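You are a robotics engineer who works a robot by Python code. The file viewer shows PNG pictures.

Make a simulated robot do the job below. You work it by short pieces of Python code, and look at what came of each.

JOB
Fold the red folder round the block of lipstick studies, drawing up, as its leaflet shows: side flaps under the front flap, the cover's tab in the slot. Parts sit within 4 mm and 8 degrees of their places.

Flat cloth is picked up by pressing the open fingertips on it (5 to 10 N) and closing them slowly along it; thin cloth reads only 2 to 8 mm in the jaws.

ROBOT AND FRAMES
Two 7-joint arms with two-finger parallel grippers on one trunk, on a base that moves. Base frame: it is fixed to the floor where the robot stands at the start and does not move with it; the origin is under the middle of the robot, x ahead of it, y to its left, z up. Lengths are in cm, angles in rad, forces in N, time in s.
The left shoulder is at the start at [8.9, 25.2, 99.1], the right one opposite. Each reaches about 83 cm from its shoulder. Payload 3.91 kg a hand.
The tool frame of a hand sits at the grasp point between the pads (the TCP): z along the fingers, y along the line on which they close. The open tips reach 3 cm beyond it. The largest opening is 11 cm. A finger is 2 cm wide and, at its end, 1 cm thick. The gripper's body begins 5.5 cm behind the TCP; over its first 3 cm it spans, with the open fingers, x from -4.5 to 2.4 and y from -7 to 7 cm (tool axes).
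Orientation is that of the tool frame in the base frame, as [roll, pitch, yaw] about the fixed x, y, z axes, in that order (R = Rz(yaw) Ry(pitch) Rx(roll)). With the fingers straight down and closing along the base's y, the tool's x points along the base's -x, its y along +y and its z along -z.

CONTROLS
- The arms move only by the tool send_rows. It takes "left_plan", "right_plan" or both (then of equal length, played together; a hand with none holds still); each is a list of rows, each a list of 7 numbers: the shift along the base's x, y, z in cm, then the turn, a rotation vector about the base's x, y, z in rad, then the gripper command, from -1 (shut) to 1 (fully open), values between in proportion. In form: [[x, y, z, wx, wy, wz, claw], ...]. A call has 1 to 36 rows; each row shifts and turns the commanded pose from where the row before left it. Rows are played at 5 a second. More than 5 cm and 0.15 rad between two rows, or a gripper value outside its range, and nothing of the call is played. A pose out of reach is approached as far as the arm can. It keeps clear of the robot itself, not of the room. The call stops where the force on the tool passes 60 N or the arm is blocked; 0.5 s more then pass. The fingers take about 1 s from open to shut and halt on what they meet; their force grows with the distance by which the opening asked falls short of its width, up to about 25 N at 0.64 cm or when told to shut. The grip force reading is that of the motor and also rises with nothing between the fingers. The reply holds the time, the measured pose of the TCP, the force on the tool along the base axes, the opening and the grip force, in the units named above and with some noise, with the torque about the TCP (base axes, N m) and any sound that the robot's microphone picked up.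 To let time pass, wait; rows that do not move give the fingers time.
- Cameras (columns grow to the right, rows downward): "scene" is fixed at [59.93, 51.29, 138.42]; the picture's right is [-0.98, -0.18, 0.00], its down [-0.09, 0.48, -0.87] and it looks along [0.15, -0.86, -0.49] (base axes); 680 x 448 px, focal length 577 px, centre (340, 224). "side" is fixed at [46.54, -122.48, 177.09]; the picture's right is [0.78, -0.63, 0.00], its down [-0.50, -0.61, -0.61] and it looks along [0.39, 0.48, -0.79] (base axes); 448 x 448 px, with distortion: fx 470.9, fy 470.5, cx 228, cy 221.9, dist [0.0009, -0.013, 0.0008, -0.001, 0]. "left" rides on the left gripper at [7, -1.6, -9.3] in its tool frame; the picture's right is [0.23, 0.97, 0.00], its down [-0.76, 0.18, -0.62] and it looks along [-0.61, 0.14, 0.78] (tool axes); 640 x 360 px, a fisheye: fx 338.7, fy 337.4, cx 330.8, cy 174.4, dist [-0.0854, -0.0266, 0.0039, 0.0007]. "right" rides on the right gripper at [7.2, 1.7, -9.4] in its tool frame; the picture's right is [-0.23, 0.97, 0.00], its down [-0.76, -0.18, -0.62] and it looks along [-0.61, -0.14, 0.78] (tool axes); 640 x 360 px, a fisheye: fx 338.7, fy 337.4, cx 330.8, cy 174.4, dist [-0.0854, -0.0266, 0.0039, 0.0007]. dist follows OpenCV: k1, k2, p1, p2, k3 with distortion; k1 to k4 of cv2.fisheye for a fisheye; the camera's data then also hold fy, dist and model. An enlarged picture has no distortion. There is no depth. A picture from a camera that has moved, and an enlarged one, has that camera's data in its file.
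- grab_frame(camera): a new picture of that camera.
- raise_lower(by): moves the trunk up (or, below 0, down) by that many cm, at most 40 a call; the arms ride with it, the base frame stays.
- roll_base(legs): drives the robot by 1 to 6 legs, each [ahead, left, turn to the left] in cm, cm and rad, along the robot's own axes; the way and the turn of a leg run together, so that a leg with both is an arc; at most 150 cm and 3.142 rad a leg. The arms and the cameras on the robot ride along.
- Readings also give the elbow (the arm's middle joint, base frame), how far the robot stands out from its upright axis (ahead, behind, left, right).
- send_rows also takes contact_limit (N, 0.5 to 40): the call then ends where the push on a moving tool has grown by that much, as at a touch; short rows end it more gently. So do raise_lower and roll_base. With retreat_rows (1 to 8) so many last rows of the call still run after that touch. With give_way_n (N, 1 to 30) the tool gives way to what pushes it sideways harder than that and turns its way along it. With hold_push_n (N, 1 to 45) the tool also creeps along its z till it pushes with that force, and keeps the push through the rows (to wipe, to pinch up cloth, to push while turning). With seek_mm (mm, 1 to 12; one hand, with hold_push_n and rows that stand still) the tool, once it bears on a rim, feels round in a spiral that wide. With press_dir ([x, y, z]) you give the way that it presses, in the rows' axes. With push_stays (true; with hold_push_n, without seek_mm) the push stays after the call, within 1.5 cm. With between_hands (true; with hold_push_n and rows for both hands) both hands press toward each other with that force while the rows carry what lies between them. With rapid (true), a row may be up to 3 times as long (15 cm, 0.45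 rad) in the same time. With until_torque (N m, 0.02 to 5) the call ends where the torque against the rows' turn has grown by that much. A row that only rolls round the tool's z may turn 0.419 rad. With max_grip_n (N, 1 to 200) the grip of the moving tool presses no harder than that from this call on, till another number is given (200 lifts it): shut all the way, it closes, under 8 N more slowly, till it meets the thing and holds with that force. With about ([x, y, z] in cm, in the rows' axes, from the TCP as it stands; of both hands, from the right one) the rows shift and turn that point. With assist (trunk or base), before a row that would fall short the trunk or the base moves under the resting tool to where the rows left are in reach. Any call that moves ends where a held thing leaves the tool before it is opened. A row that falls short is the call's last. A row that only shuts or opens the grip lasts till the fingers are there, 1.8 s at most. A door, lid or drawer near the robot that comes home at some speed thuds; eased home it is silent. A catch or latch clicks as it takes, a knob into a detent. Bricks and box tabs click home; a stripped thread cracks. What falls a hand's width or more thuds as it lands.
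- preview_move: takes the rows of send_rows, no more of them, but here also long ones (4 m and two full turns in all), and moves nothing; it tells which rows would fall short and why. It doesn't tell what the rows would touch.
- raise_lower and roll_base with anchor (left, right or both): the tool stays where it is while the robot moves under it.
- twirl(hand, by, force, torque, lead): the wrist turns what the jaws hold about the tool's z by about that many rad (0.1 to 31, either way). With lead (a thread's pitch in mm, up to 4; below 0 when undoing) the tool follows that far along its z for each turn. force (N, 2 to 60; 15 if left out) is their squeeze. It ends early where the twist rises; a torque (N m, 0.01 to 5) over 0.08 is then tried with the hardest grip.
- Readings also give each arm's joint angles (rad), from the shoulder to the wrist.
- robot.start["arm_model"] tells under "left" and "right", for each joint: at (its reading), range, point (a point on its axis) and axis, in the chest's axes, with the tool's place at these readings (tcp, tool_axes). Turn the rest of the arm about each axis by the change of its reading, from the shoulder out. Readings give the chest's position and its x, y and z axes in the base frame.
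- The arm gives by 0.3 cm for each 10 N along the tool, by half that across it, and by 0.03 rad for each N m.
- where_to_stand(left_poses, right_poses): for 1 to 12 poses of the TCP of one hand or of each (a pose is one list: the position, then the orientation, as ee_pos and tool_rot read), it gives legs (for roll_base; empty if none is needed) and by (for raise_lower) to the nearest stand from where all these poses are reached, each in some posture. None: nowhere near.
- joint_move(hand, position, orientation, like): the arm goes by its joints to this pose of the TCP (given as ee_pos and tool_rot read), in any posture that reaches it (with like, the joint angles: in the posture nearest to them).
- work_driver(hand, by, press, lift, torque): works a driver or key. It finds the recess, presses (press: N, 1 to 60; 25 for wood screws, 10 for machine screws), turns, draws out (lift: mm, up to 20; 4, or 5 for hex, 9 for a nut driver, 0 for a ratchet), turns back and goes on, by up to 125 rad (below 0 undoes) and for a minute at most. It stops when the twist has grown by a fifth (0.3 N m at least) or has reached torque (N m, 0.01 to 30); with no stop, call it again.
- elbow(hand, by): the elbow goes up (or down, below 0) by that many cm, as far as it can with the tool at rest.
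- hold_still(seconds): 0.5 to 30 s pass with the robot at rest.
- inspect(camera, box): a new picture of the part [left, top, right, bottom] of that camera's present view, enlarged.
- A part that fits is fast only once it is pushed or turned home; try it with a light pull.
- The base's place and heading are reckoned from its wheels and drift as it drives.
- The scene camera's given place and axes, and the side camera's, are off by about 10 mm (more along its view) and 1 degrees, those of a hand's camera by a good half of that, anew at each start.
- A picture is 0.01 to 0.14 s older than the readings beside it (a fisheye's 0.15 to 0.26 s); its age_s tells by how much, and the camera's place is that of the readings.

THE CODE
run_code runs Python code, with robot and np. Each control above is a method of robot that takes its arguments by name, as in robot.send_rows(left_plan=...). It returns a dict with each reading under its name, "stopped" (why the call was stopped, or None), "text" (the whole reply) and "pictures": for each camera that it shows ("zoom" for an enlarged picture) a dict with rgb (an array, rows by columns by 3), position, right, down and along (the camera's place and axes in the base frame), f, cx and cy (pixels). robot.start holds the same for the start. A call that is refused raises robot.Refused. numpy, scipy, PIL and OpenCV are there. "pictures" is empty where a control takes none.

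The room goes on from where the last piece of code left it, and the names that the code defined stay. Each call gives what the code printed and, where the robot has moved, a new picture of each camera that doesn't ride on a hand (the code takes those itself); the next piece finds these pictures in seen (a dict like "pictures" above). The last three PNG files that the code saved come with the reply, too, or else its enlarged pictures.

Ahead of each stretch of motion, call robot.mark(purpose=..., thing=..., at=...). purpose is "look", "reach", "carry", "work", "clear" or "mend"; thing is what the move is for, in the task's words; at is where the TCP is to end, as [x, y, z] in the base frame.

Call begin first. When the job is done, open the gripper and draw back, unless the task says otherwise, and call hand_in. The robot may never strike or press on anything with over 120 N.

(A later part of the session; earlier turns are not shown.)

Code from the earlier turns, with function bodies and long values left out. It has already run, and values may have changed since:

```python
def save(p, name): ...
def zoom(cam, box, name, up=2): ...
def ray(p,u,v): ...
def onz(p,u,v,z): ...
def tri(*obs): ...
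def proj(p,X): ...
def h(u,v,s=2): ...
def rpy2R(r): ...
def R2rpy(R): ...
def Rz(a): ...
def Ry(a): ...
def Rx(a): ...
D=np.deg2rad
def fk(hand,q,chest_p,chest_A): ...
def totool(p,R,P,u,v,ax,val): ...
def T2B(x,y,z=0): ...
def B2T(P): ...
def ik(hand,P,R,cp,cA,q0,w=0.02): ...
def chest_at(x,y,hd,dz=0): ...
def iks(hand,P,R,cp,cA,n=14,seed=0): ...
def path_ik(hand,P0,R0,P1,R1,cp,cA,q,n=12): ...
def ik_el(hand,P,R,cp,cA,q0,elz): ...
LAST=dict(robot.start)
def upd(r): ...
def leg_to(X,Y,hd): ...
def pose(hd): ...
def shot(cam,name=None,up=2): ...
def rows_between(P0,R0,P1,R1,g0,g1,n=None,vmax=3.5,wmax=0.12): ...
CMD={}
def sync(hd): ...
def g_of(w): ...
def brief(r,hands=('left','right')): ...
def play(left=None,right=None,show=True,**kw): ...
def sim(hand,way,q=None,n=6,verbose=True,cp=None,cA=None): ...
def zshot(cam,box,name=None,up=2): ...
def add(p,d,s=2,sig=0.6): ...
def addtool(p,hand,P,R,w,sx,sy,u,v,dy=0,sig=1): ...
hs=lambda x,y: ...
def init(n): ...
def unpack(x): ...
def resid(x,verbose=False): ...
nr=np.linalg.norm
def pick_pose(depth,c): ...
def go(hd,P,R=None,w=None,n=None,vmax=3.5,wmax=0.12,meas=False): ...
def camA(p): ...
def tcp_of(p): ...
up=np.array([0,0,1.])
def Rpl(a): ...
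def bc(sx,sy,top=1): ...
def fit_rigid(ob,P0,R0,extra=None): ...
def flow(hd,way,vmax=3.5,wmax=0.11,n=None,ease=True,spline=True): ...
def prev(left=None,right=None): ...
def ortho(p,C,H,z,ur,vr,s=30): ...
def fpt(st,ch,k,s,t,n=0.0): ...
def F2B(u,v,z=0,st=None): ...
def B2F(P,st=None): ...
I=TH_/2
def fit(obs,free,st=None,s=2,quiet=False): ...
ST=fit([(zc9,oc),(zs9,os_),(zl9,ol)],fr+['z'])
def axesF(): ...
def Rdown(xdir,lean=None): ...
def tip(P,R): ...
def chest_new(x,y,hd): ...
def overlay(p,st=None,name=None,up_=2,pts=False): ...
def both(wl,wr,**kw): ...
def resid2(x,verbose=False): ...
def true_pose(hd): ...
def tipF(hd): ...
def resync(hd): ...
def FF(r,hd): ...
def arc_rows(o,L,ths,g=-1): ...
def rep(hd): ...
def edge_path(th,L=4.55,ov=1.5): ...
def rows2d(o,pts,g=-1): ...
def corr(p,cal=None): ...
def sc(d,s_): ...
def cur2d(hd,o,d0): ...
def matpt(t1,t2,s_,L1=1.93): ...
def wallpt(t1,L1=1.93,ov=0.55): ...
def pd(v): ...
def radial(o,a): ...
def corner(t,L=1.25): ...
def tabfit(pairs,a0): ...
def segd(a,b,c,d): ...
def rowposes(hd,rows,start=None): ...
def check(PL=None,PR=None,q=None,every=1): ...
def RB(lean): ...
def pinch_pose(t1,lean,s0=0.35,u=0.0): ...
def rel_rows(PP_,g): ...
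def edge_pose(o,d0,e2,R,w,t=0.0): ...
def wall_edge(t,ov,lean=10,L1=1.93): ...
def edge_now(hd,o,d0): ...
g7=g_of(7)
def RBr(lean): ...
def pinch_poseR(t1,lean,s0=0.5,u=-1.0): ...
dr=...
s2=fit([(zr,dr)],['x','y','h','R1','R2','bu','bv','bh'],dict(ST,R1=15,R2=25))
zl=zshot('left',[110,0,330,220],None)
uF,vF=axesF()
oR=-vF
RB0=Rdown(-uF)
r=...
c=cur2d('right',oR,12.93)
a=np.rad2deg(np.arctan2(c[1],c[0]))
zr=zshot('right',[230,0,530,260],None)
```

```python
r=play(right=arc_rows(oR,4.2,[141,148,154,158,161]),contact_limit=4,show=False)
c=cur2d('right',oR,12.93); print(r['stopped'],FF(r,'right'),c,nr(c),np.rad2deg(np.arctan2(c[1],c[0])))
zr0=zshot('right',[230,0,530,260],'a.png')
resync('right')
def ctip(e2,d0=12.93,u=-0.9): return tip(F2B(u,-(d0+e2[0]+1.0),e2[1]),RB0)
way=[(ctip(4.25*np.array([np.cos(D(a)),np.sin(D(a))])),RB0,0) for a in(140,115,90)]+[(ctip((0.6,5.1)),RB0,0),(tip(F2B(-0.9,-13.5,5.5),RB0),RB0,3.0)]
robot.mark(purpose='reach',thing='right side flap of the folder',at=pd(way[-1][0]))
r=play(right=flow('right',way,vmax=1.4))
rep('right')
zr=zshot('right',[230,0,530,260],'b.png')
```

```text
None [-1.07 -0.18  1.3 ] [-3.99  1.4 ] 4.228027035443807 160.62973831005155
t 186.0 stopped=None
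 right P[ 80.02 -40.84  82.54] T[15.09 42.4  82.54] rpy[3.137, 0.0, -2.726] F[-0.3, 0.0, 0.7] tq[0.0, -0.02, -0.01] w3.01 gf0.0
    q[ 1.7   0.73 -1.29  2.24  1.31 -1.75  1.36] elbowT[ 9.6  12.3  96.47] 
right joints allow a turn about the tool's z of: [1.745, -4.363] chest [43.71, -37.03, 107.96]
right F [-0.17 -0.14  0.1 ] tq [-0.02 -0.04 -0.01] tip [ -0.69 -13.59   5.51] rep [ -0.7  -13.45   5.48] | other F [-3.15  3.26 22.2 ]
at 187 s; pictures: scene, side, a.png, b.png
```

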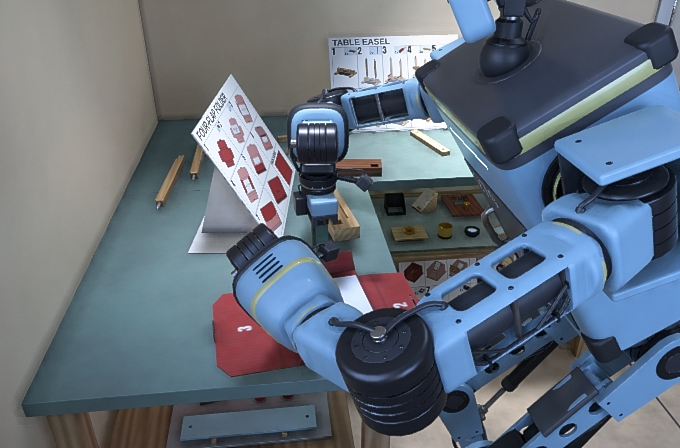

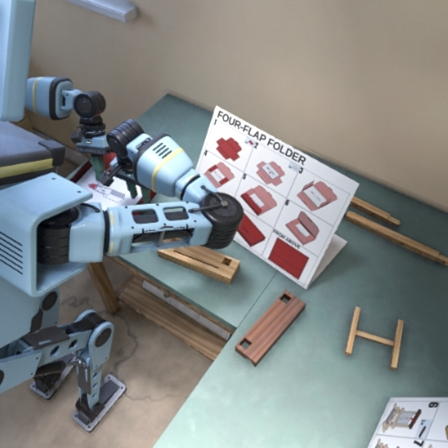

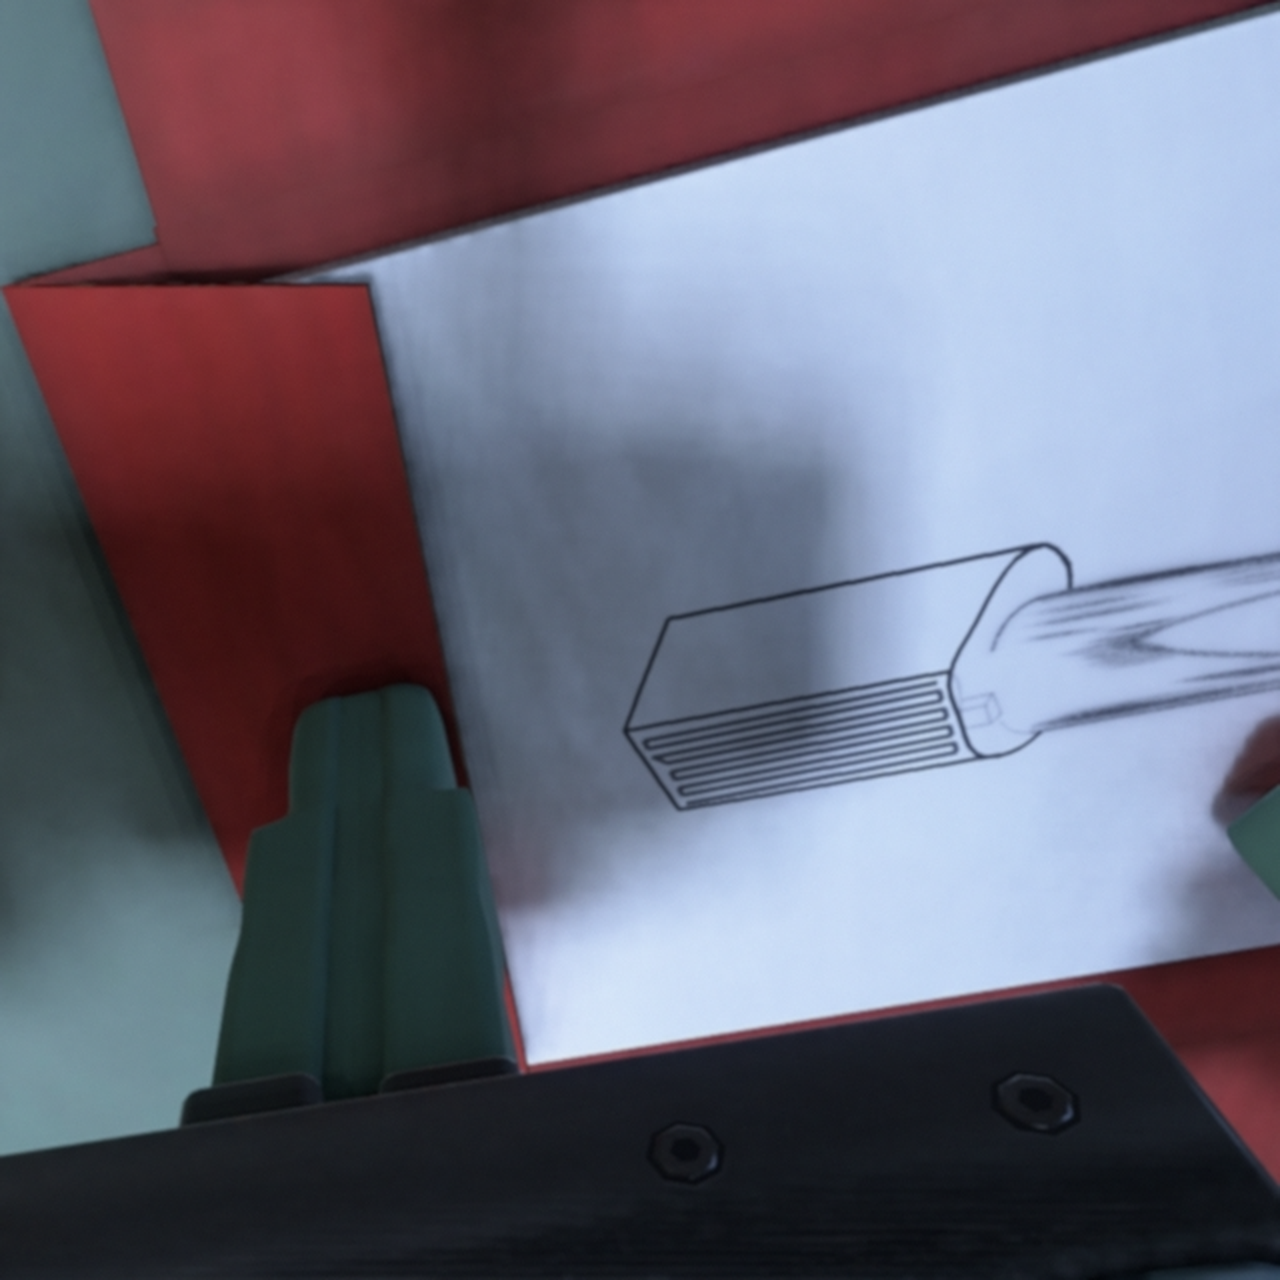

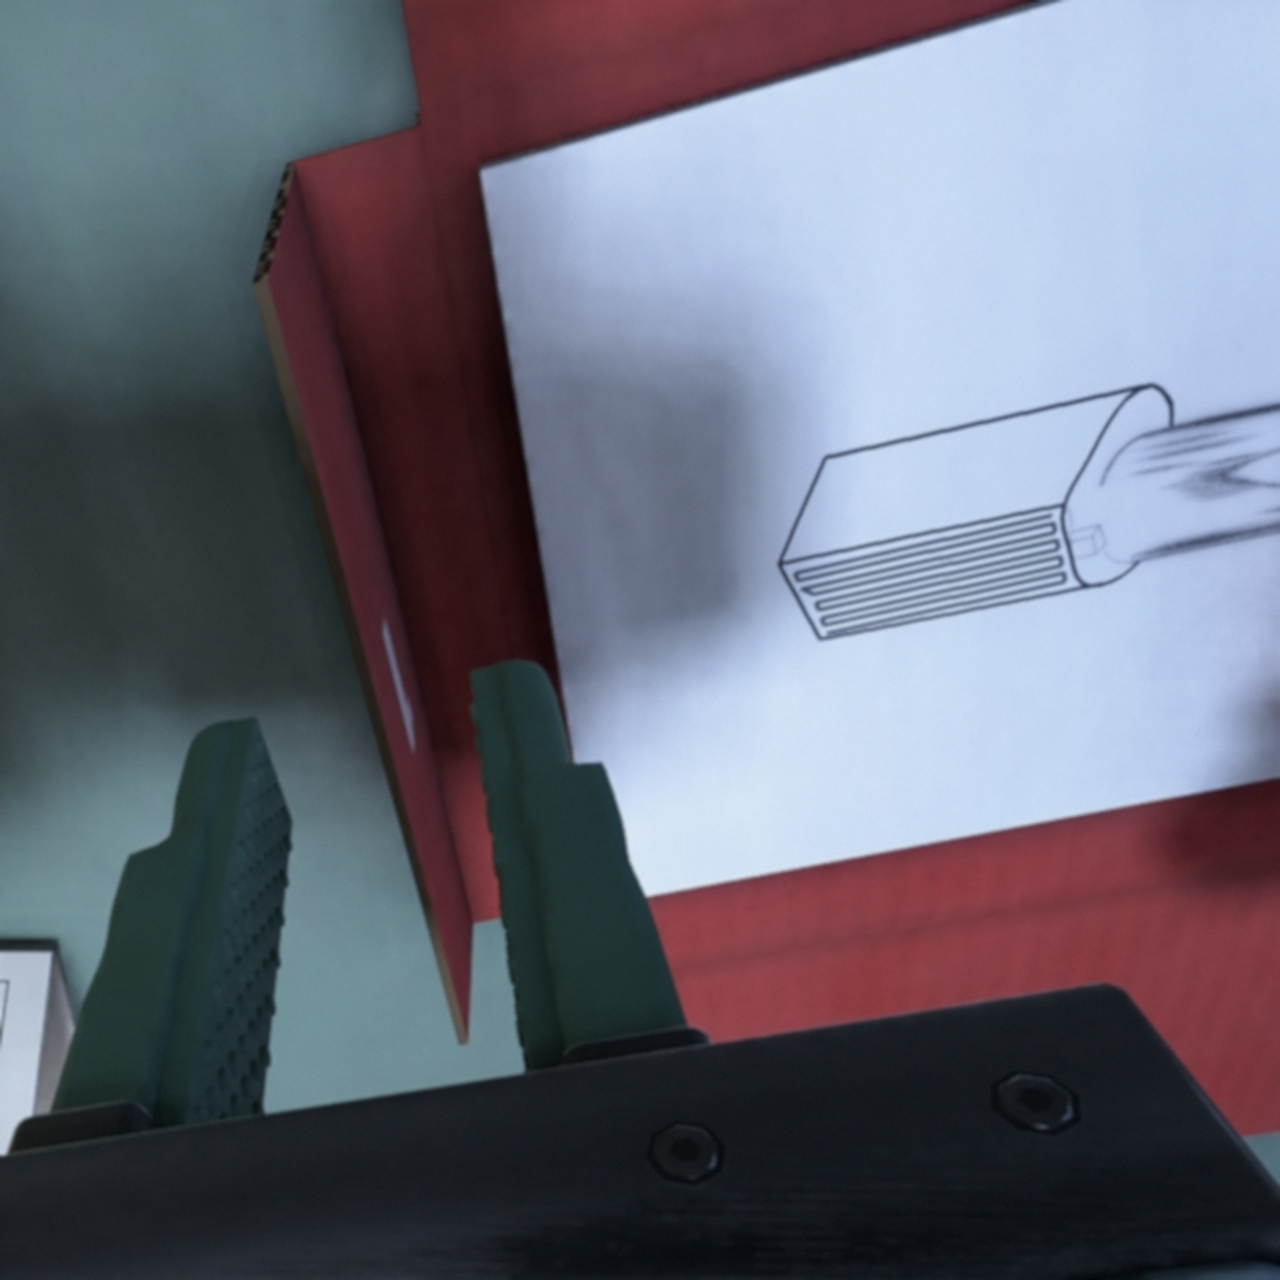

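```python
dr={('R',2,4.55,-6.85,I):(268,279),('R',2,4.55,-6.85,-I):(254,283),('R',1,0,-7.62,I):(418,126),('R',1,1.84,-7.6,I):(296,162),('R',1,1.84,7.6,I):(472,923),('R',2,4.55,6.85,I):(468,1043),('K',0,-1,-1,1):(481,170)}
s2=fit([(zr,dr)],['x','y','h','R2','bu','bv'],dict(ST,R1=0,R2=82)); print(B2F([s2['x'],s2['y'],s2['z']]))
s3=fit([(zr,dr)],['x','y','h','R1','R2','bu','bv'],dict(ST,R1=0,R2=82))
print(B2F(fpt(s2,'R',2,0,-0.9)))
d0={('R',2,4.55,-6.85,-I):(368,285),('R',1,0,-7.62,I):(158,244),('R',2,0,-7.6,-I):(4,287)}
fit([(zr0,d0)],['x','y','R2'],dict(s2,R2=160));
```

```text
rms 0.98 max 2.3 {'x': 75.41, 'y': -28.53, 'h': 23.59, 'R2': 86.08, 'bu': -0.06, 'bv': 0.02} T [14.28 55.52 74.04]
[ 0.11 -0.33  0.  ]
rms 0.69 max 1.3 {'x': 75.4, 'y': -28.54, 'h': 23.55, 'R1': 3.34, 'R2': 82.88, 'bu': -0.04, 'bv': 0.02} T [14.27 55.51 74.04]
[ -0.88 -13.26   0.  ]
rms 1.56 max 3.1 {'x': 75.27, 'y': -28.4, 'R2': 165.44} T [14.19 55.68 74.04]
at 187 s; pictures: none, as the robot has not moved
```

```python
ST['R2']=85
Pt,Rt=tcp_of(zr); root=fpt(s2,'R',2,0,-0.8); d=root+up*0.5-(Pt+3*Rt[:,2]); print(Rz(ST['h']).T@d, Rz(ST['h']).T@Rt)
resync('right'); P0=CMD['right'][0].copy(); Rg=Rdown(-(Rz(s2['h'])[:,0]*0.5+uF*0.5))
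rows=flow('right',[(P0+d*np.array([.5,.5,.5]),Rg,2.4),(P0+d*np.array([.9,.9,.92]),Rg,1.6),(P0+d,Rg,1.1)],vmax=1.5)
r=play(right=rows,contact_limit=5)
rep('right')
zr=zshot('right',[230,0,470,240],'b.png')
```

```text
[-0.09  0.34 -5.01] [[-1.  0.  0.]
 [ 0.  1.  0.]
 [-0.  0. -1.]]
t 189.1 stopped=None
 right P[ 79.82 -40.51  77.28] T[14.99 42.77 77.28] rpy[3.139, -0.002, -2.726] F[-0.4, 0.1, 0.2] tq[0.02, 0.01, 0.0] w1.08 gf0.0
    q[ 1.62  0.72 -1.37  2.19  1.19 -1.67  1.33] elbowT[ 8.62 12.23 94.22] 
right joints allow a turn about the tool's z of: [1.745, -4.363] chest [43.71, -37.04, 107.99]
right F [ 0.66 -0.73  0.1 ] tq [ 0.02 -0.02 -0.02] tip [ -0.75 -13.11   0.16] rep [ -0.73 -13.07   0.26] | other F [-3.5  3.2 22.4]
at 190 s; pictures: scene, side, b.png
```

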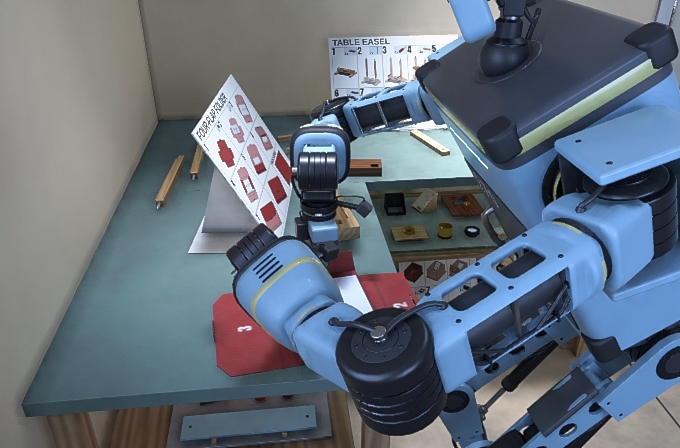

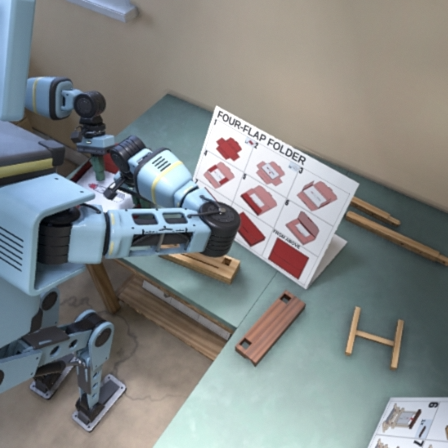

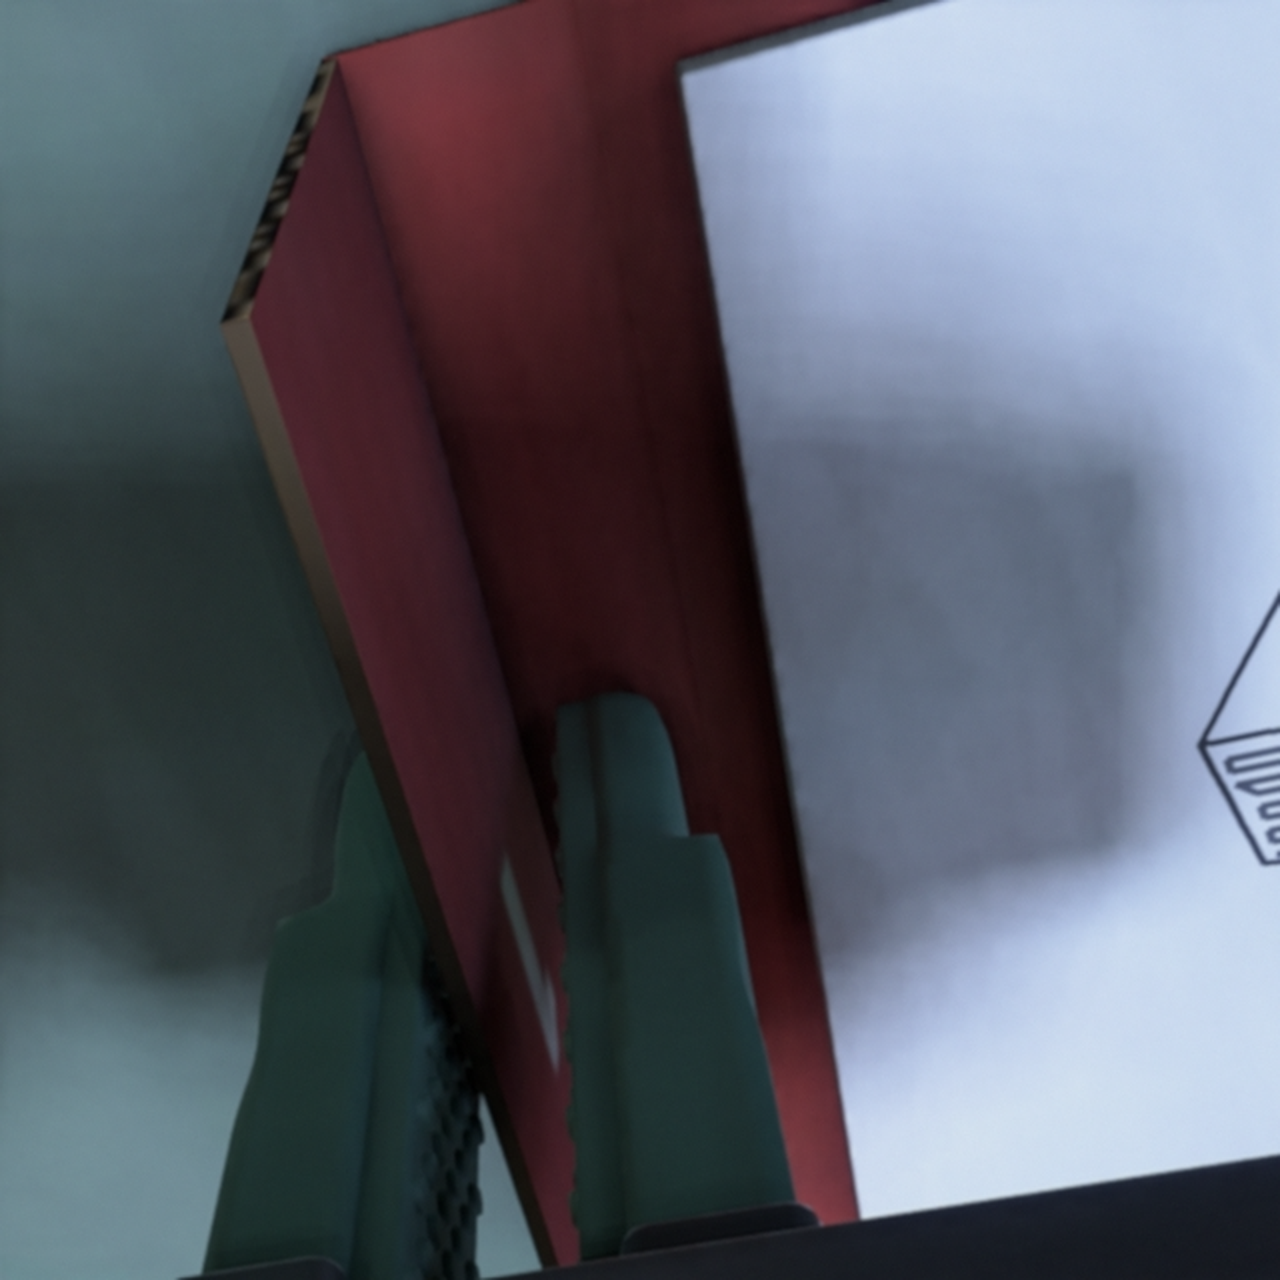

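```python
seq=[(0,0),(8,-1.5),(19,-4),(32,-7),(45,-10),(55,-12.5),(62,-14),(65,-14.5)]
PP_=[pinch_poseR(t,l,0.22) for t,l in seq]
rows=rel_rows(PP_,-1); print(prev(right=rows))
robot.mark(purpose='work',thing='right side wall of the folder',at=pd(PP_[-1][0]))
r=play(right=[[0,0,0,0,0,0,-1]],show=False); print(FF(r,'right'),tipF('right'))
r=play(right=rows,contact_limit=12)
print(FF(r,'right'),tipF('right'))
zr=zshot('right',[230,0,470,240],'a.png')
```

```text
every row is in reach
[-0.32  0.25  0.7 ] [ -0.73 -13.04   0.2 ]
t 192.0 stopped=None
 right P[ 79.   -39.11  78.81] T[14.62 44.35 78.81] rpy[-2.888, 0.003, -2.728] F[3.7, -1.0, -4.8] tq[0.0, -0.16, 0.05] w0.13 gf24.9
    q[ 1.84  0.53 -1.59  2.13  1.26 -1.81  1.53] elbowT[13.67 18.38 97.91] 
right joints allow a turn about the tool's z of: [1.396, -4.538] chest [43.88, -36.91, 108.12]
[ 2.97 -2.42 -4.8 ] [ -0.72 -12.06   1.91]
at 192 s; pictures: scene, side, a.png
```

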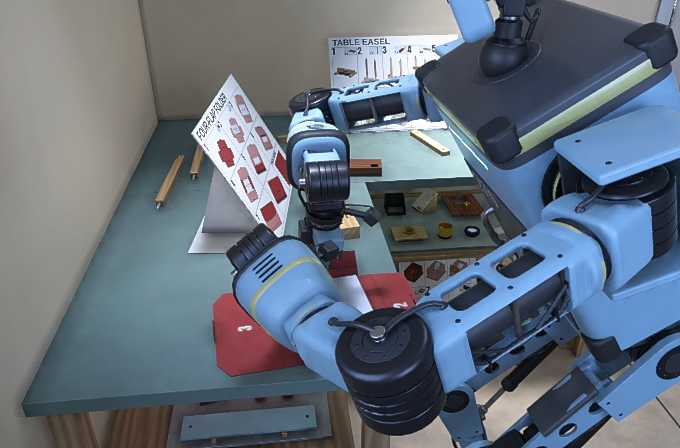

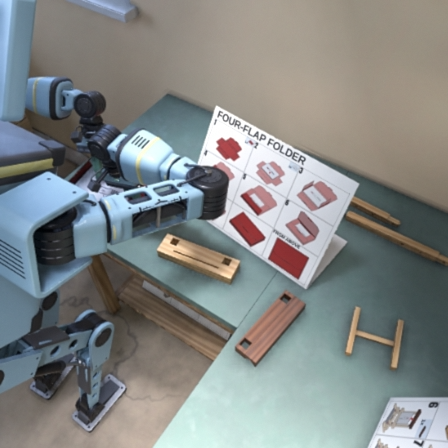

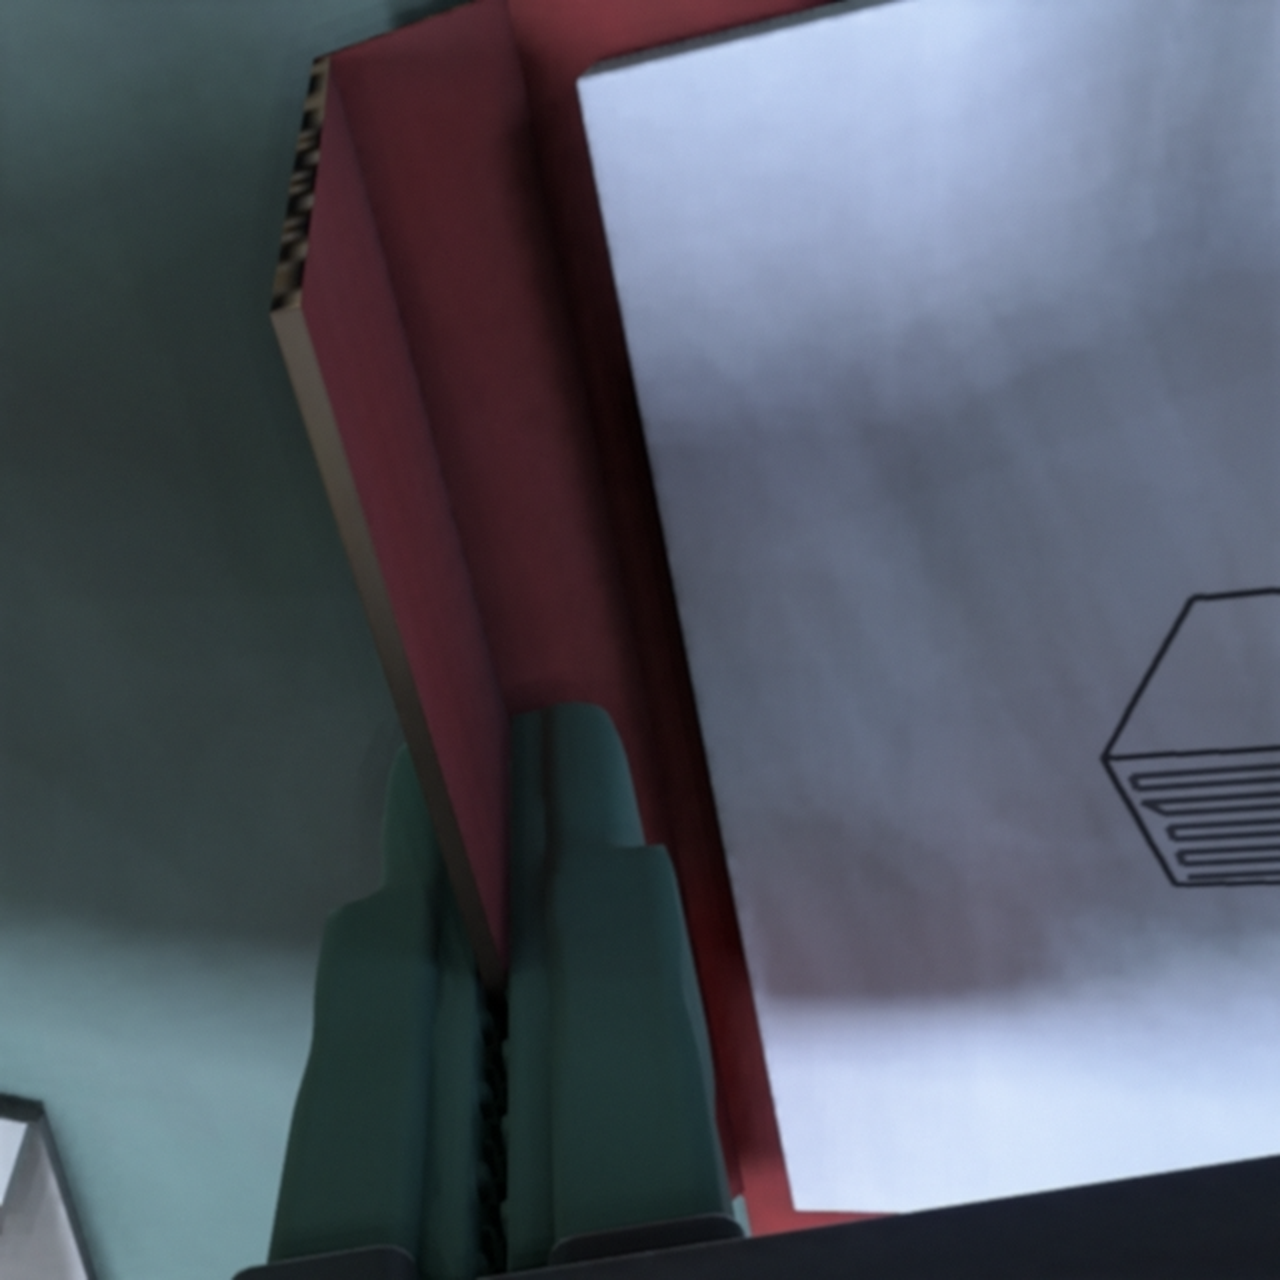

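```python
R10r=RBr(10)
r=play(right=[[0,0,0,0,0,0,g_of(2.6)]],show=False)
resync('right')
rows=flow('right',[(tip(F2B(-0.8,-11.3,1.95),RBr(-3)),RBr(-3),5.3),(edge_pose(oR,11.1,(2.6,1.0),RBr(6),7,-0.8),RBr(6),7.0),(edge_pose(oR,11.1,(2.35,0.42),R10r,7,-0.8),R10r,7.0)],vmax=1.2)
r=play(right=rows,contact_limit=5)
rep('right'); print(edge_now('right',oR,11.1))
zr=zshot('right',[170,0,450,260],'a.png')
```

```text
t 195.1 stopped=None
 right P[ 78.81 -38.16  78.39] T[14.72 45.32 78.39] rpy[2.969, 0.0, -2.72] F[-0.1, -0.7, 0.4] tq[-0.01, -0.01, -0.03] w6.98 gf0.0
    q[ 1.74  0.75 -1.49  2.21  1.28 -1.42  1.35] elbowT[ 8.99 11.73 97.24] 
right joints allow a turn about the tool's z of: [1.745, -4.363] chest [43.86, -36.91, 108.15]
right F [0.26 0.1  0.  ] tq [ 0.02 -0.02  0.02] tip [-0.79 -9.94  1.42] rep [-0.72 -9.99  1.39] | other F [-2.63  2.7  22.2 ]
[2.3 0.8]
at 196 s; pictures: scene, side, a.png
```

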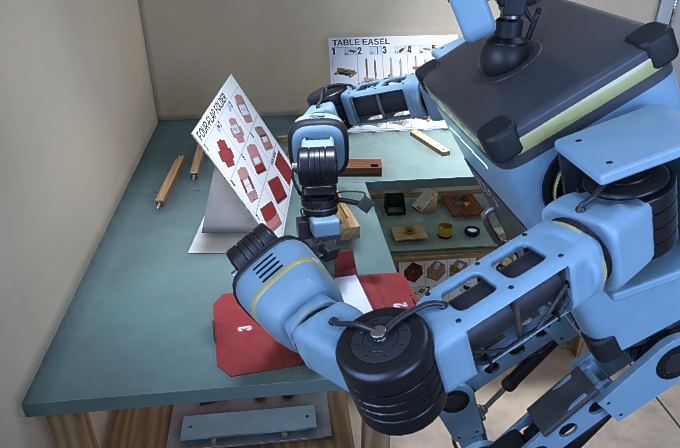

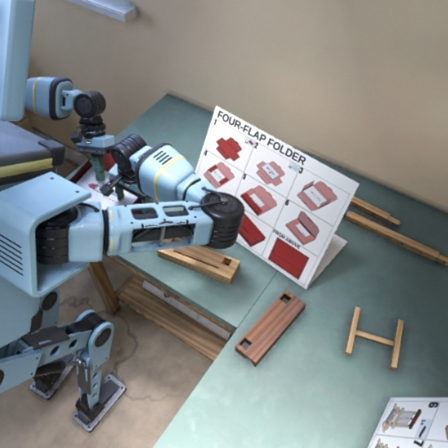

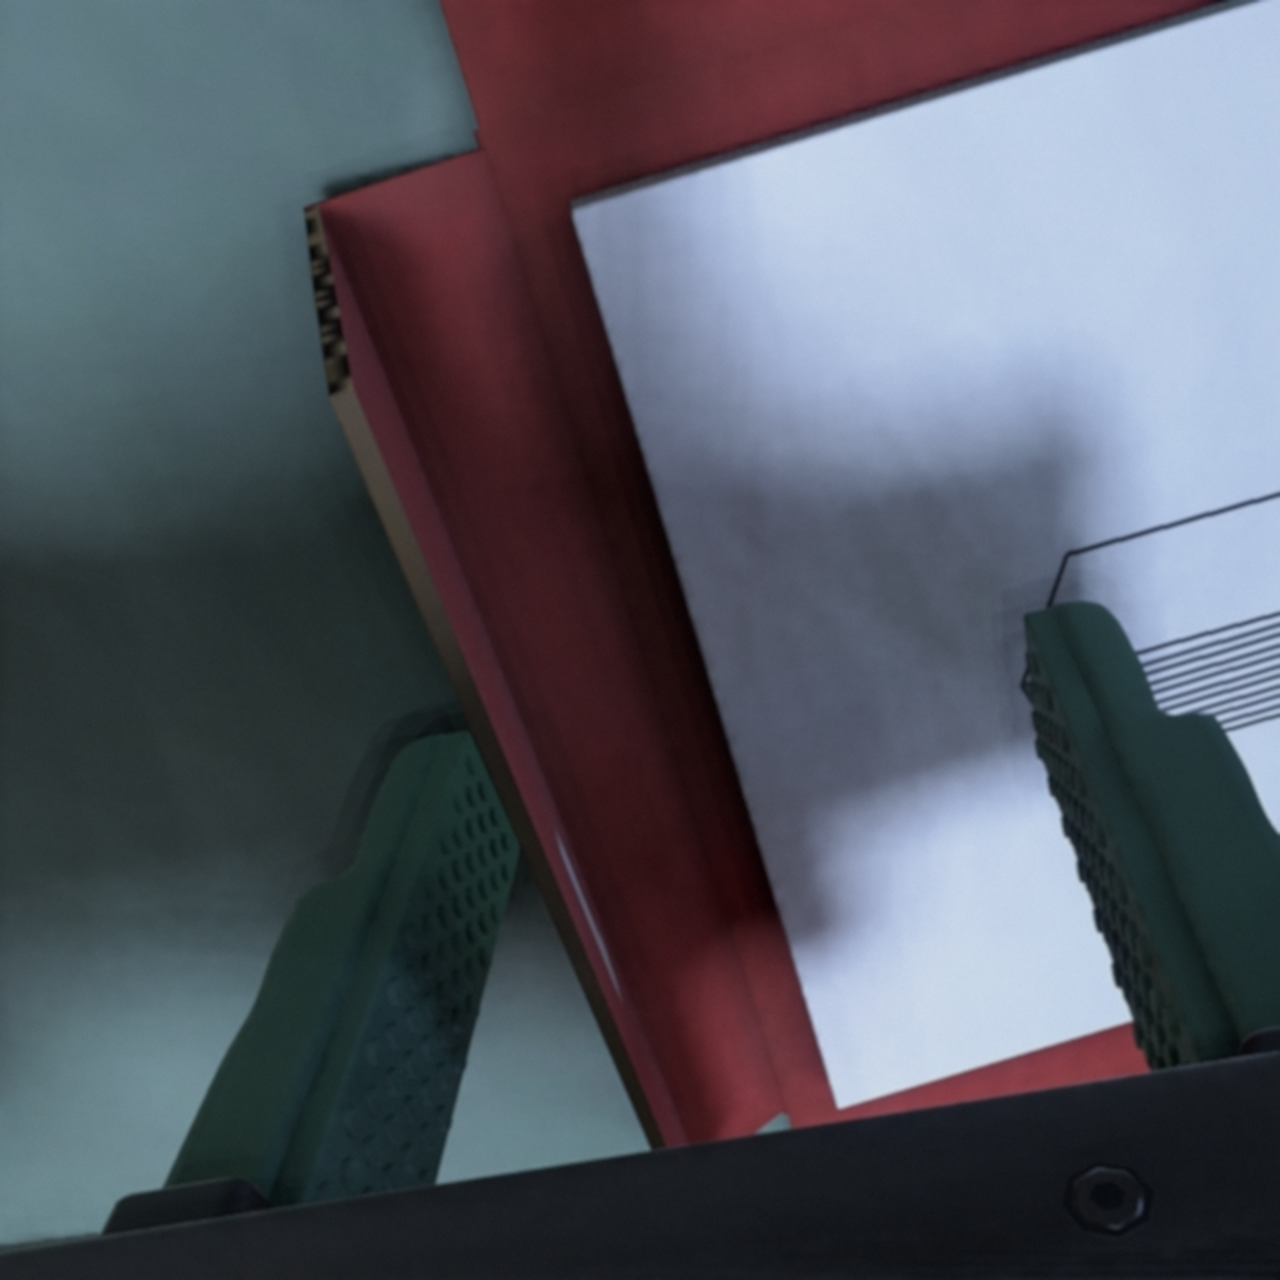

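```python
dr={('R',2,4.55,-6.85,I):(351,387),('R',2,4.55,-6.85,-I):(330,397),('R',1,0,-7.62,I):(481,149),('R',2,0.09,-7.6,I):(322,203),('R',2,0,-7.6,-I):(304,210),('R',1,0,7.62,I):(789,1111),('K',0,-1,-1,1):(572,212),('K',0,1,-1,1):(838,1108)}
s2=fit([(zr,dr)],['x','y','h','R1','R2','bu','bv','bh'],dict(ST,R1=30,R2=70)); print(B2F([s2['x'],s2['y'],s2['z']]))
s3=fit([(zr,dr)],['x','y','z','h','R1','R2','bu','bv','bh'],dict(ST,R1=30,R2=70)); print(B2F([s3['x'],s3['y'],s3['z']]))
Pt,Rt=tcp_of(zr); y=Rt[:,1]*np.sign(Rt[:,1]@oR); E=Pt+3*Rt[:,2]+y*3.5
for s_ in(s2,s3):
    H1=fpt(s_,'R',1,0,-0.8); print('edge rel hinge',(E-H1)@oR,(E-H1)[2])
```

```text
rms 1.29 max 2.7 {'x': 75.13, 'y': -28.36, 'h': 23.97, 'R1': 30.92, 'R2': 64.31, 'bu': 0.05, 'bv': 0.0, 'bh': 0.48} T [14.07 55.76 74.04]
[-0.07 -0.07  0.  ]
rms 0.66 max 1.5 {'x': 75.13, 'y': -28.36, 'z': 74.19, 'h': 23.86, 'R1': 31.71, 'R2': 63.62, 'bu': 0.03, 'bv': -0.01, 'bh': 0.52} T [14.06 55.76 74.19]
[-0.07 -0.07  0.15]
edge rel hinge 2.321003606973908 0.8109681352083129
edge rel hinge 2.3226866898150336 0.6589240636968441
at 196 s; pictures: none, as the robot has not moved
```

```python
ST.update(R1=31,R2=64,x=75.14,y=-28.34,h=D(23.95)); uF,vF=axesF(); oR=-vF
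c0=np.array([2.32,0.74])
pts=[c0,np.array([1.95,0.36])]+[wall_edge(t,ov) for t,ov in[(31,0.68),(42,0.66),(54,0.62),(67,0.58),(80,0.55),(94,0.52),(108,0.52),(119,0.52),(127,0.52),(133,0.52)]]
robot.mark(purpose='work',thing='right side wall of the folder',at=pd(edge_pose(oR,11.0,pts[-1],R10r,7,-0.8)))
r=play(right=rows2d(oR,pts,g7),contact_limit=9)
print(FF(r,'right'),edge_now('right',oR,11.0))
zr=zshot('right',[170,0,450,260],'a.png')
```

```text
t 198.1 stopped=None
 right P[ 77.45 -35.44  78.7 ] T[14.21 48.32 78.7 ] rpy[2.976, -0.001, -2.722] F[1.8, -3.9, 2.0] tq[-0.18, -0.06, 0.01] w7.08 gf2.3
    q[ 1.75  0.65 -1.48  2.19  1.26 -1.46  1.42] elbowT[11.21 14.72 96.87] 
right joints allow a turn about the tool's z of: [1.745, -4.538] chest [43.86, -36.93, 108.15]
[ 0.06 -4.29  2.  ] [-0.61  1.16]
at 198 s; pictures: scene, side, a.png
```

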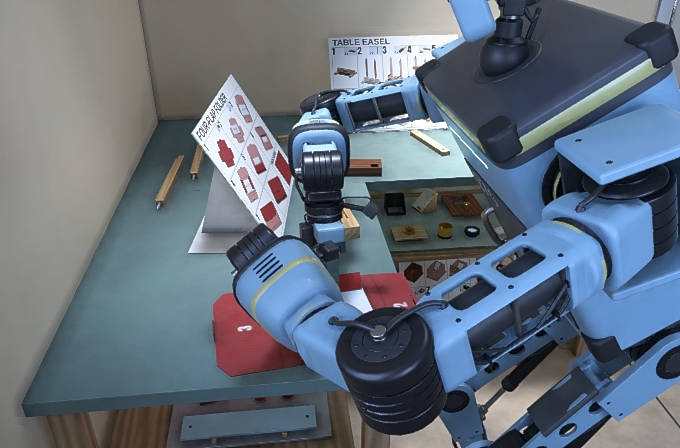

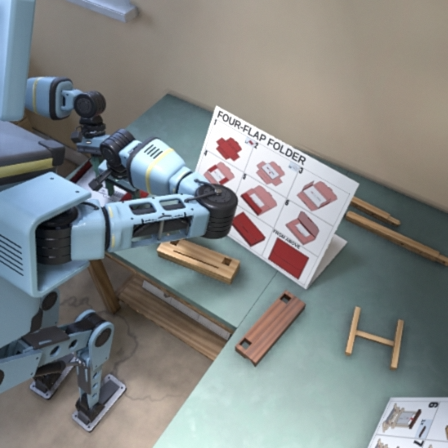

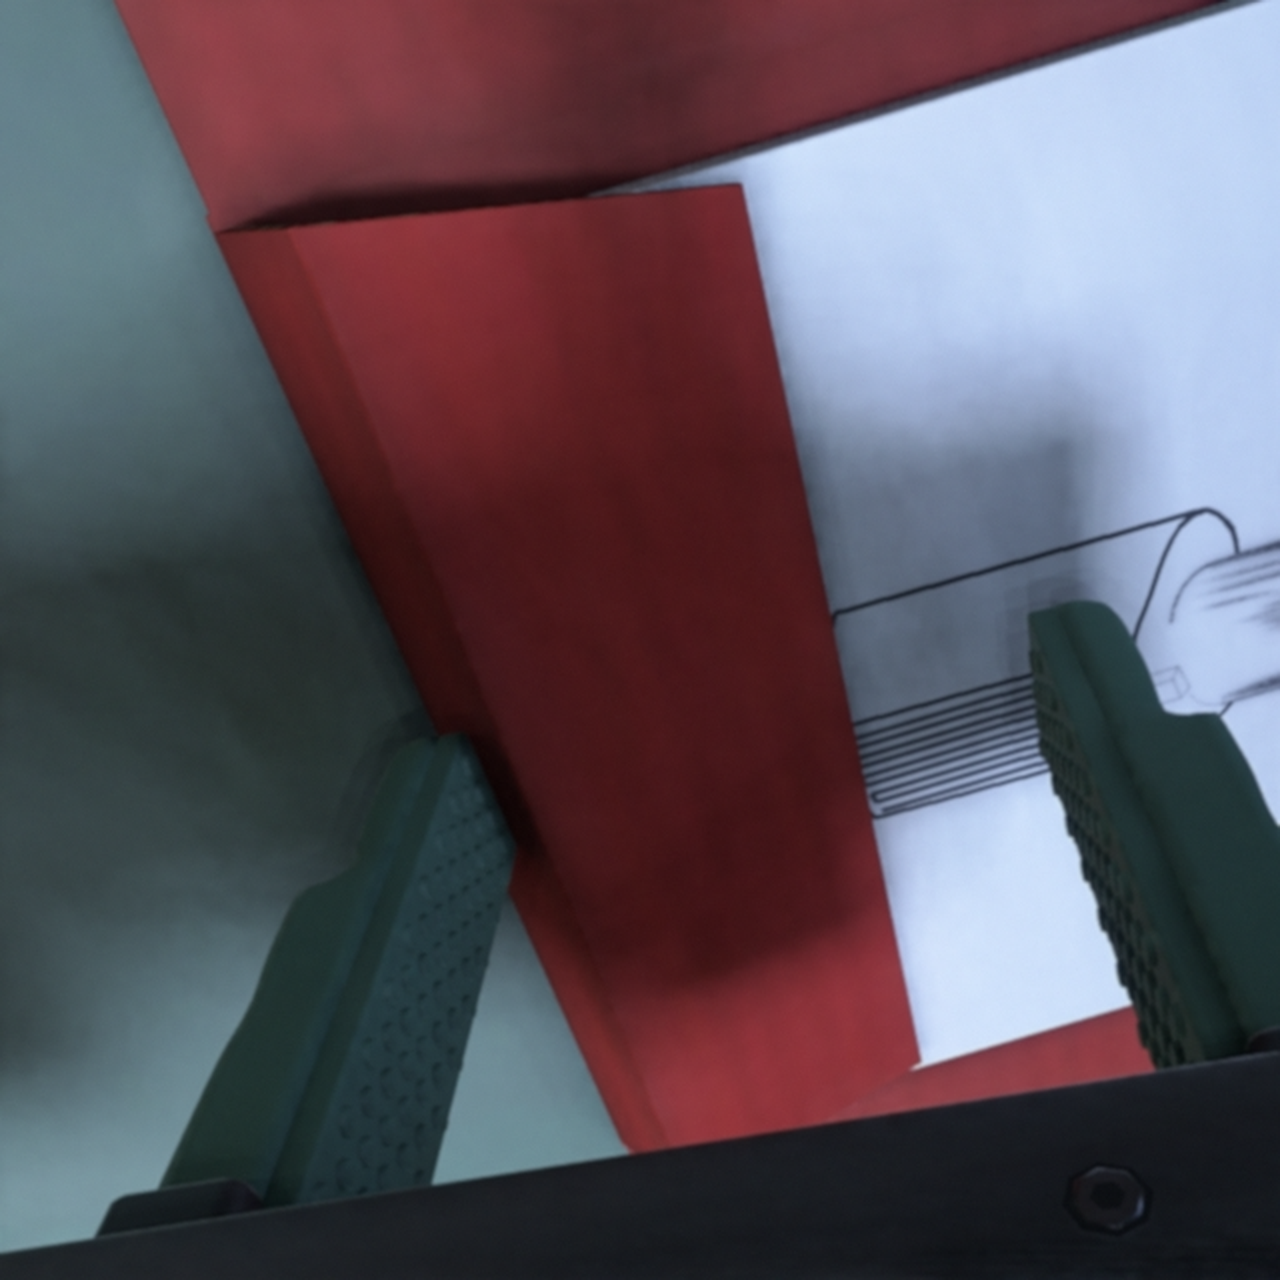

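```python
dr={('R',1,0,-7.62,-I):(216,234),('R',2,0,-7.58,-I):(287,228),('R',2,4.55,-6.85,-I):(741,184),('R',2,4.55,6.85,-I):(921,1061)}
s2=fit([(zr,dr)],['x','y','h','R1','R2'],dict(ST,R1=125,R2=64)); print(B2F([s2['x'],s2['y'],s2['z']]), fpt(s2,'R',2,4.55,0,I)[2]-ST['z'])
```

```text
rms 1.30 max 2.7 {'x': 75.24, 'y': -28.23, 'h': 23.42, 'R1': 120.34, 'R2': 69.64} T [14.21 55.86 74.04]
[0.14 0.06 0.  ] 0.7835893249282719
at 198 s; pictures: none, as the robot has not moved
```

```python
RR0=Rdown(-vF); oF=-uF
resync('right')
wr=[(edge_pose(oR,11.0,(0.2,1.75),R10r,7,-0.8),R10r,7),(edge_pose(oR,11.0,(1.5,2.3),R10r,7,-0.8),R10r,7),(edge_pose(oR,11.0,(1.6,6.0),R10r,7,-0.8),R10r,7)]
Rm=Rdown(-uF-vF,[(-vF,5)])
wr2=[(tip(F2B(-9,-7.5,7.5),Rm),Rm,2),(tip(F2B(-17.5,-4,3.5),RR0),RR0,0),(tip(F2B(-18.6,-4,-1),RR0),RR0,0),(tip(F2B(-18.3,-4,-3.9),RR0),RR0,0)]
rows=flow('right',wr+wr2); print(len(rows))
print(prev(right=rows))
q_=check(None,rowposes('right',rows),every=3); print(q_)
print({k:v for k,v in LAST.items() if 'stand' in k or 'chest' in k})
```

```text
21
right hand would fall short: row 13, 14, 15, 16 (row 13: joint 4 at its end (1 is at the shoulder); short by 1.5 cm and 0.105 rad; another posture of the arm reaches the last pose; with assist the robot looks for a place from which the rows are in reach)
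0 wrists 25.3 forearms 25.3 bodies 17.4 L fore-R hand 24.2 R fore-L hand 23.9 {'left': (0, 9), 'right': (np.float64(0.0), np.float64(0.3))} elbL [12. 94. 97.] elbR [10. 14. 97.] wrR [15. 44. 98.]
3 wrists 27.4 forearms 27.4 bodies 19.7 L fore-R hand 24.8 R fore-L hand 27.0 {'left': (0, 9), 'right': (np.float64(0.0), np.float64(0.25))} elbL [12. 94. 97.] elbR [ 11.  12. 100.] wrR [ 14.  43. 103.]
6 wrists 28.4 forearms 28.4 bodies 20.8 L fore-R hand 26.1 R fore-L hand 27.9 {'left': (0, 9), 'right': (np.float64(0.0), np.float64(0.15))} elbL [12. 94. 97.] elbR [ 11.  13. 100.] wrR [ 11.  44. 103.]
9 wrists 29.9 forearms 29.9 bodies 22.5 L fore-R hand 28.0 R fore-L hand 29.2 {'left': (0, 9), 'right': (np.float64(0.0), np.float64(0.03))} elbL [12. 94. 97.] elbR [ 12.  15. 100.] wrR [  7.  45. 103.]
12 wrists 29.3 forearms 29.3 bodies 22.4 L fore-R hand 28.1 R fore-L hand 28.4 {'left': (0, 9), 'right': (np.float64(1.52), np.float64(0.03))} elbL [12. 94. 97.] elbR [14. 19. 98.] wrR [  4.  48. 103.]
15 wrists 29.7 forearms 29.7 bodies 23.3 L fore-R hand 29.3 R fore-L hand 28.2 {'left': (0, 9), 'right': (np.float64(2.49), np.float64(0.03))} elbL [12. 94. 97.] elbR [16. 24. 99.] wrR [  1.  51. 101.]
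18 wrists 32.2 forearms 31.5 bodies 25.9 L fore-R hand 32.2 R fore-L hand 27.9 {'left': (0, 9), 'right': (np.float64(1.83), np.float64(0.03))} elbL [12. 94. 97.] elbR [ 17.  29. 102.] wrR [-3. 51. 95.]
20 wrists 33.8 forearms 32.8 bodies 27.1 L fore-R hand 33.8 R fore-L hand 27.7 {'left': (0, 9), 'right': (np.float64(0.06), np.float64(0.03))} elbL [12. 94. 97.] elbR [ 17.  28. 101.] wrR [-4. 50. 92.]
{'left': array([ 1.8 ,  0.44, -1.53,  1.67,  1.8 , -1.38,  1.2 ]), 'right': array([ 1.98,  0.21, -2.14,  2.48,  1.  , -1.34,  0.72])}
{'stands out': [56.0, 31.1, 42.8, 49.4], 'chest position': [43.86, -36.93, 108.15], 'chest axes': [[0.8053, 0.2745, -0.5256], [-0.3225, 0.9466, 0.0002], [0.4975, 0.1694, 0.8508]]}
at 198 s; pictures: scene, side
```

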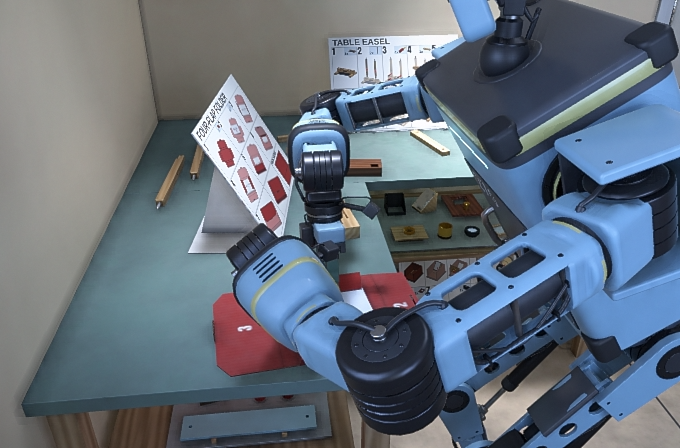

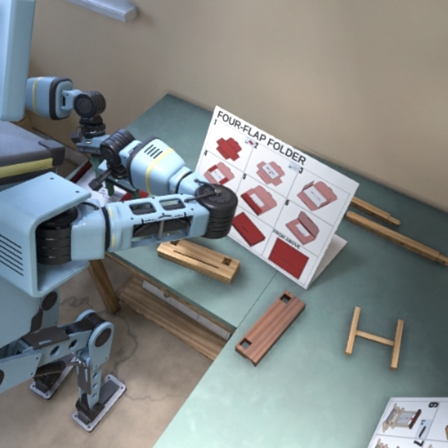

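```python
def chain(t1,t2,s_,b=2.2):
    a=D(t1); p=D(t1+t2); return np.array([b*np.cos(a)+s_*np.cos(p)+I*np.sin(p),b*np.sin(a)+s_*np.sin(p)-I*np.cos(p)])
def front_tip(t1,t2,ov=4.0):
    """closed finger's tip centre (out,z) from hinge 1"""
    p=t1+t2
    if p<=90: e=chain(t1,t2,6.33); return np.array([e[0]+1.5,e[1]-ov])
    st_=chain(t1,t2,6.33-ov+2.3)+np.array([1.5,-2.3]); bo=chain(t1,t2,6.33-ov)+np.array([1.0,0])
    return st_ if st_[0]>bo[0] else bo
seqF=[(0,0),(15,20),(28,42),(36,54),(45,75),(52,85),(65,88),(80,89),(90,90)]
for v in(0,2,4):
    wr2=[(tip(F2B(-7,-4,7.2),Rm),Rm,2),(tip(F2B(-15,v,3.0),RR0),RR0,0),(tip(F2B(-18.7,v,0.3),RR0),RR0,0),(tip(F2B(-18.4,v,-3.9),RR0),RR0,0)]
    rows=flow('right',wr+wr2)
    PF=[(tip(F2B(-7.77-front_tip(*a)[0],v,front_tip(*a)[1]),RR0),RR0) for a in seqF]
    rows=rows+rel_rows([rowposes('right',rows)[-1]]+PF,-1)
    print(v,len(rows),prev(right=rows))
print(robot.start['chest position'],robot.start['chest axes'])
```

```text
0 30 every row is in reach
2 30 every row is in reach
4 30 every row is in reach
[7.36, 0.05, 100.29] [[0.8068, 0.0, -0.5908], [0.0, 1.0, 0.0], [0.5908, 0.0, 0.8068]]
at 198 s; pictures: scene, side
```

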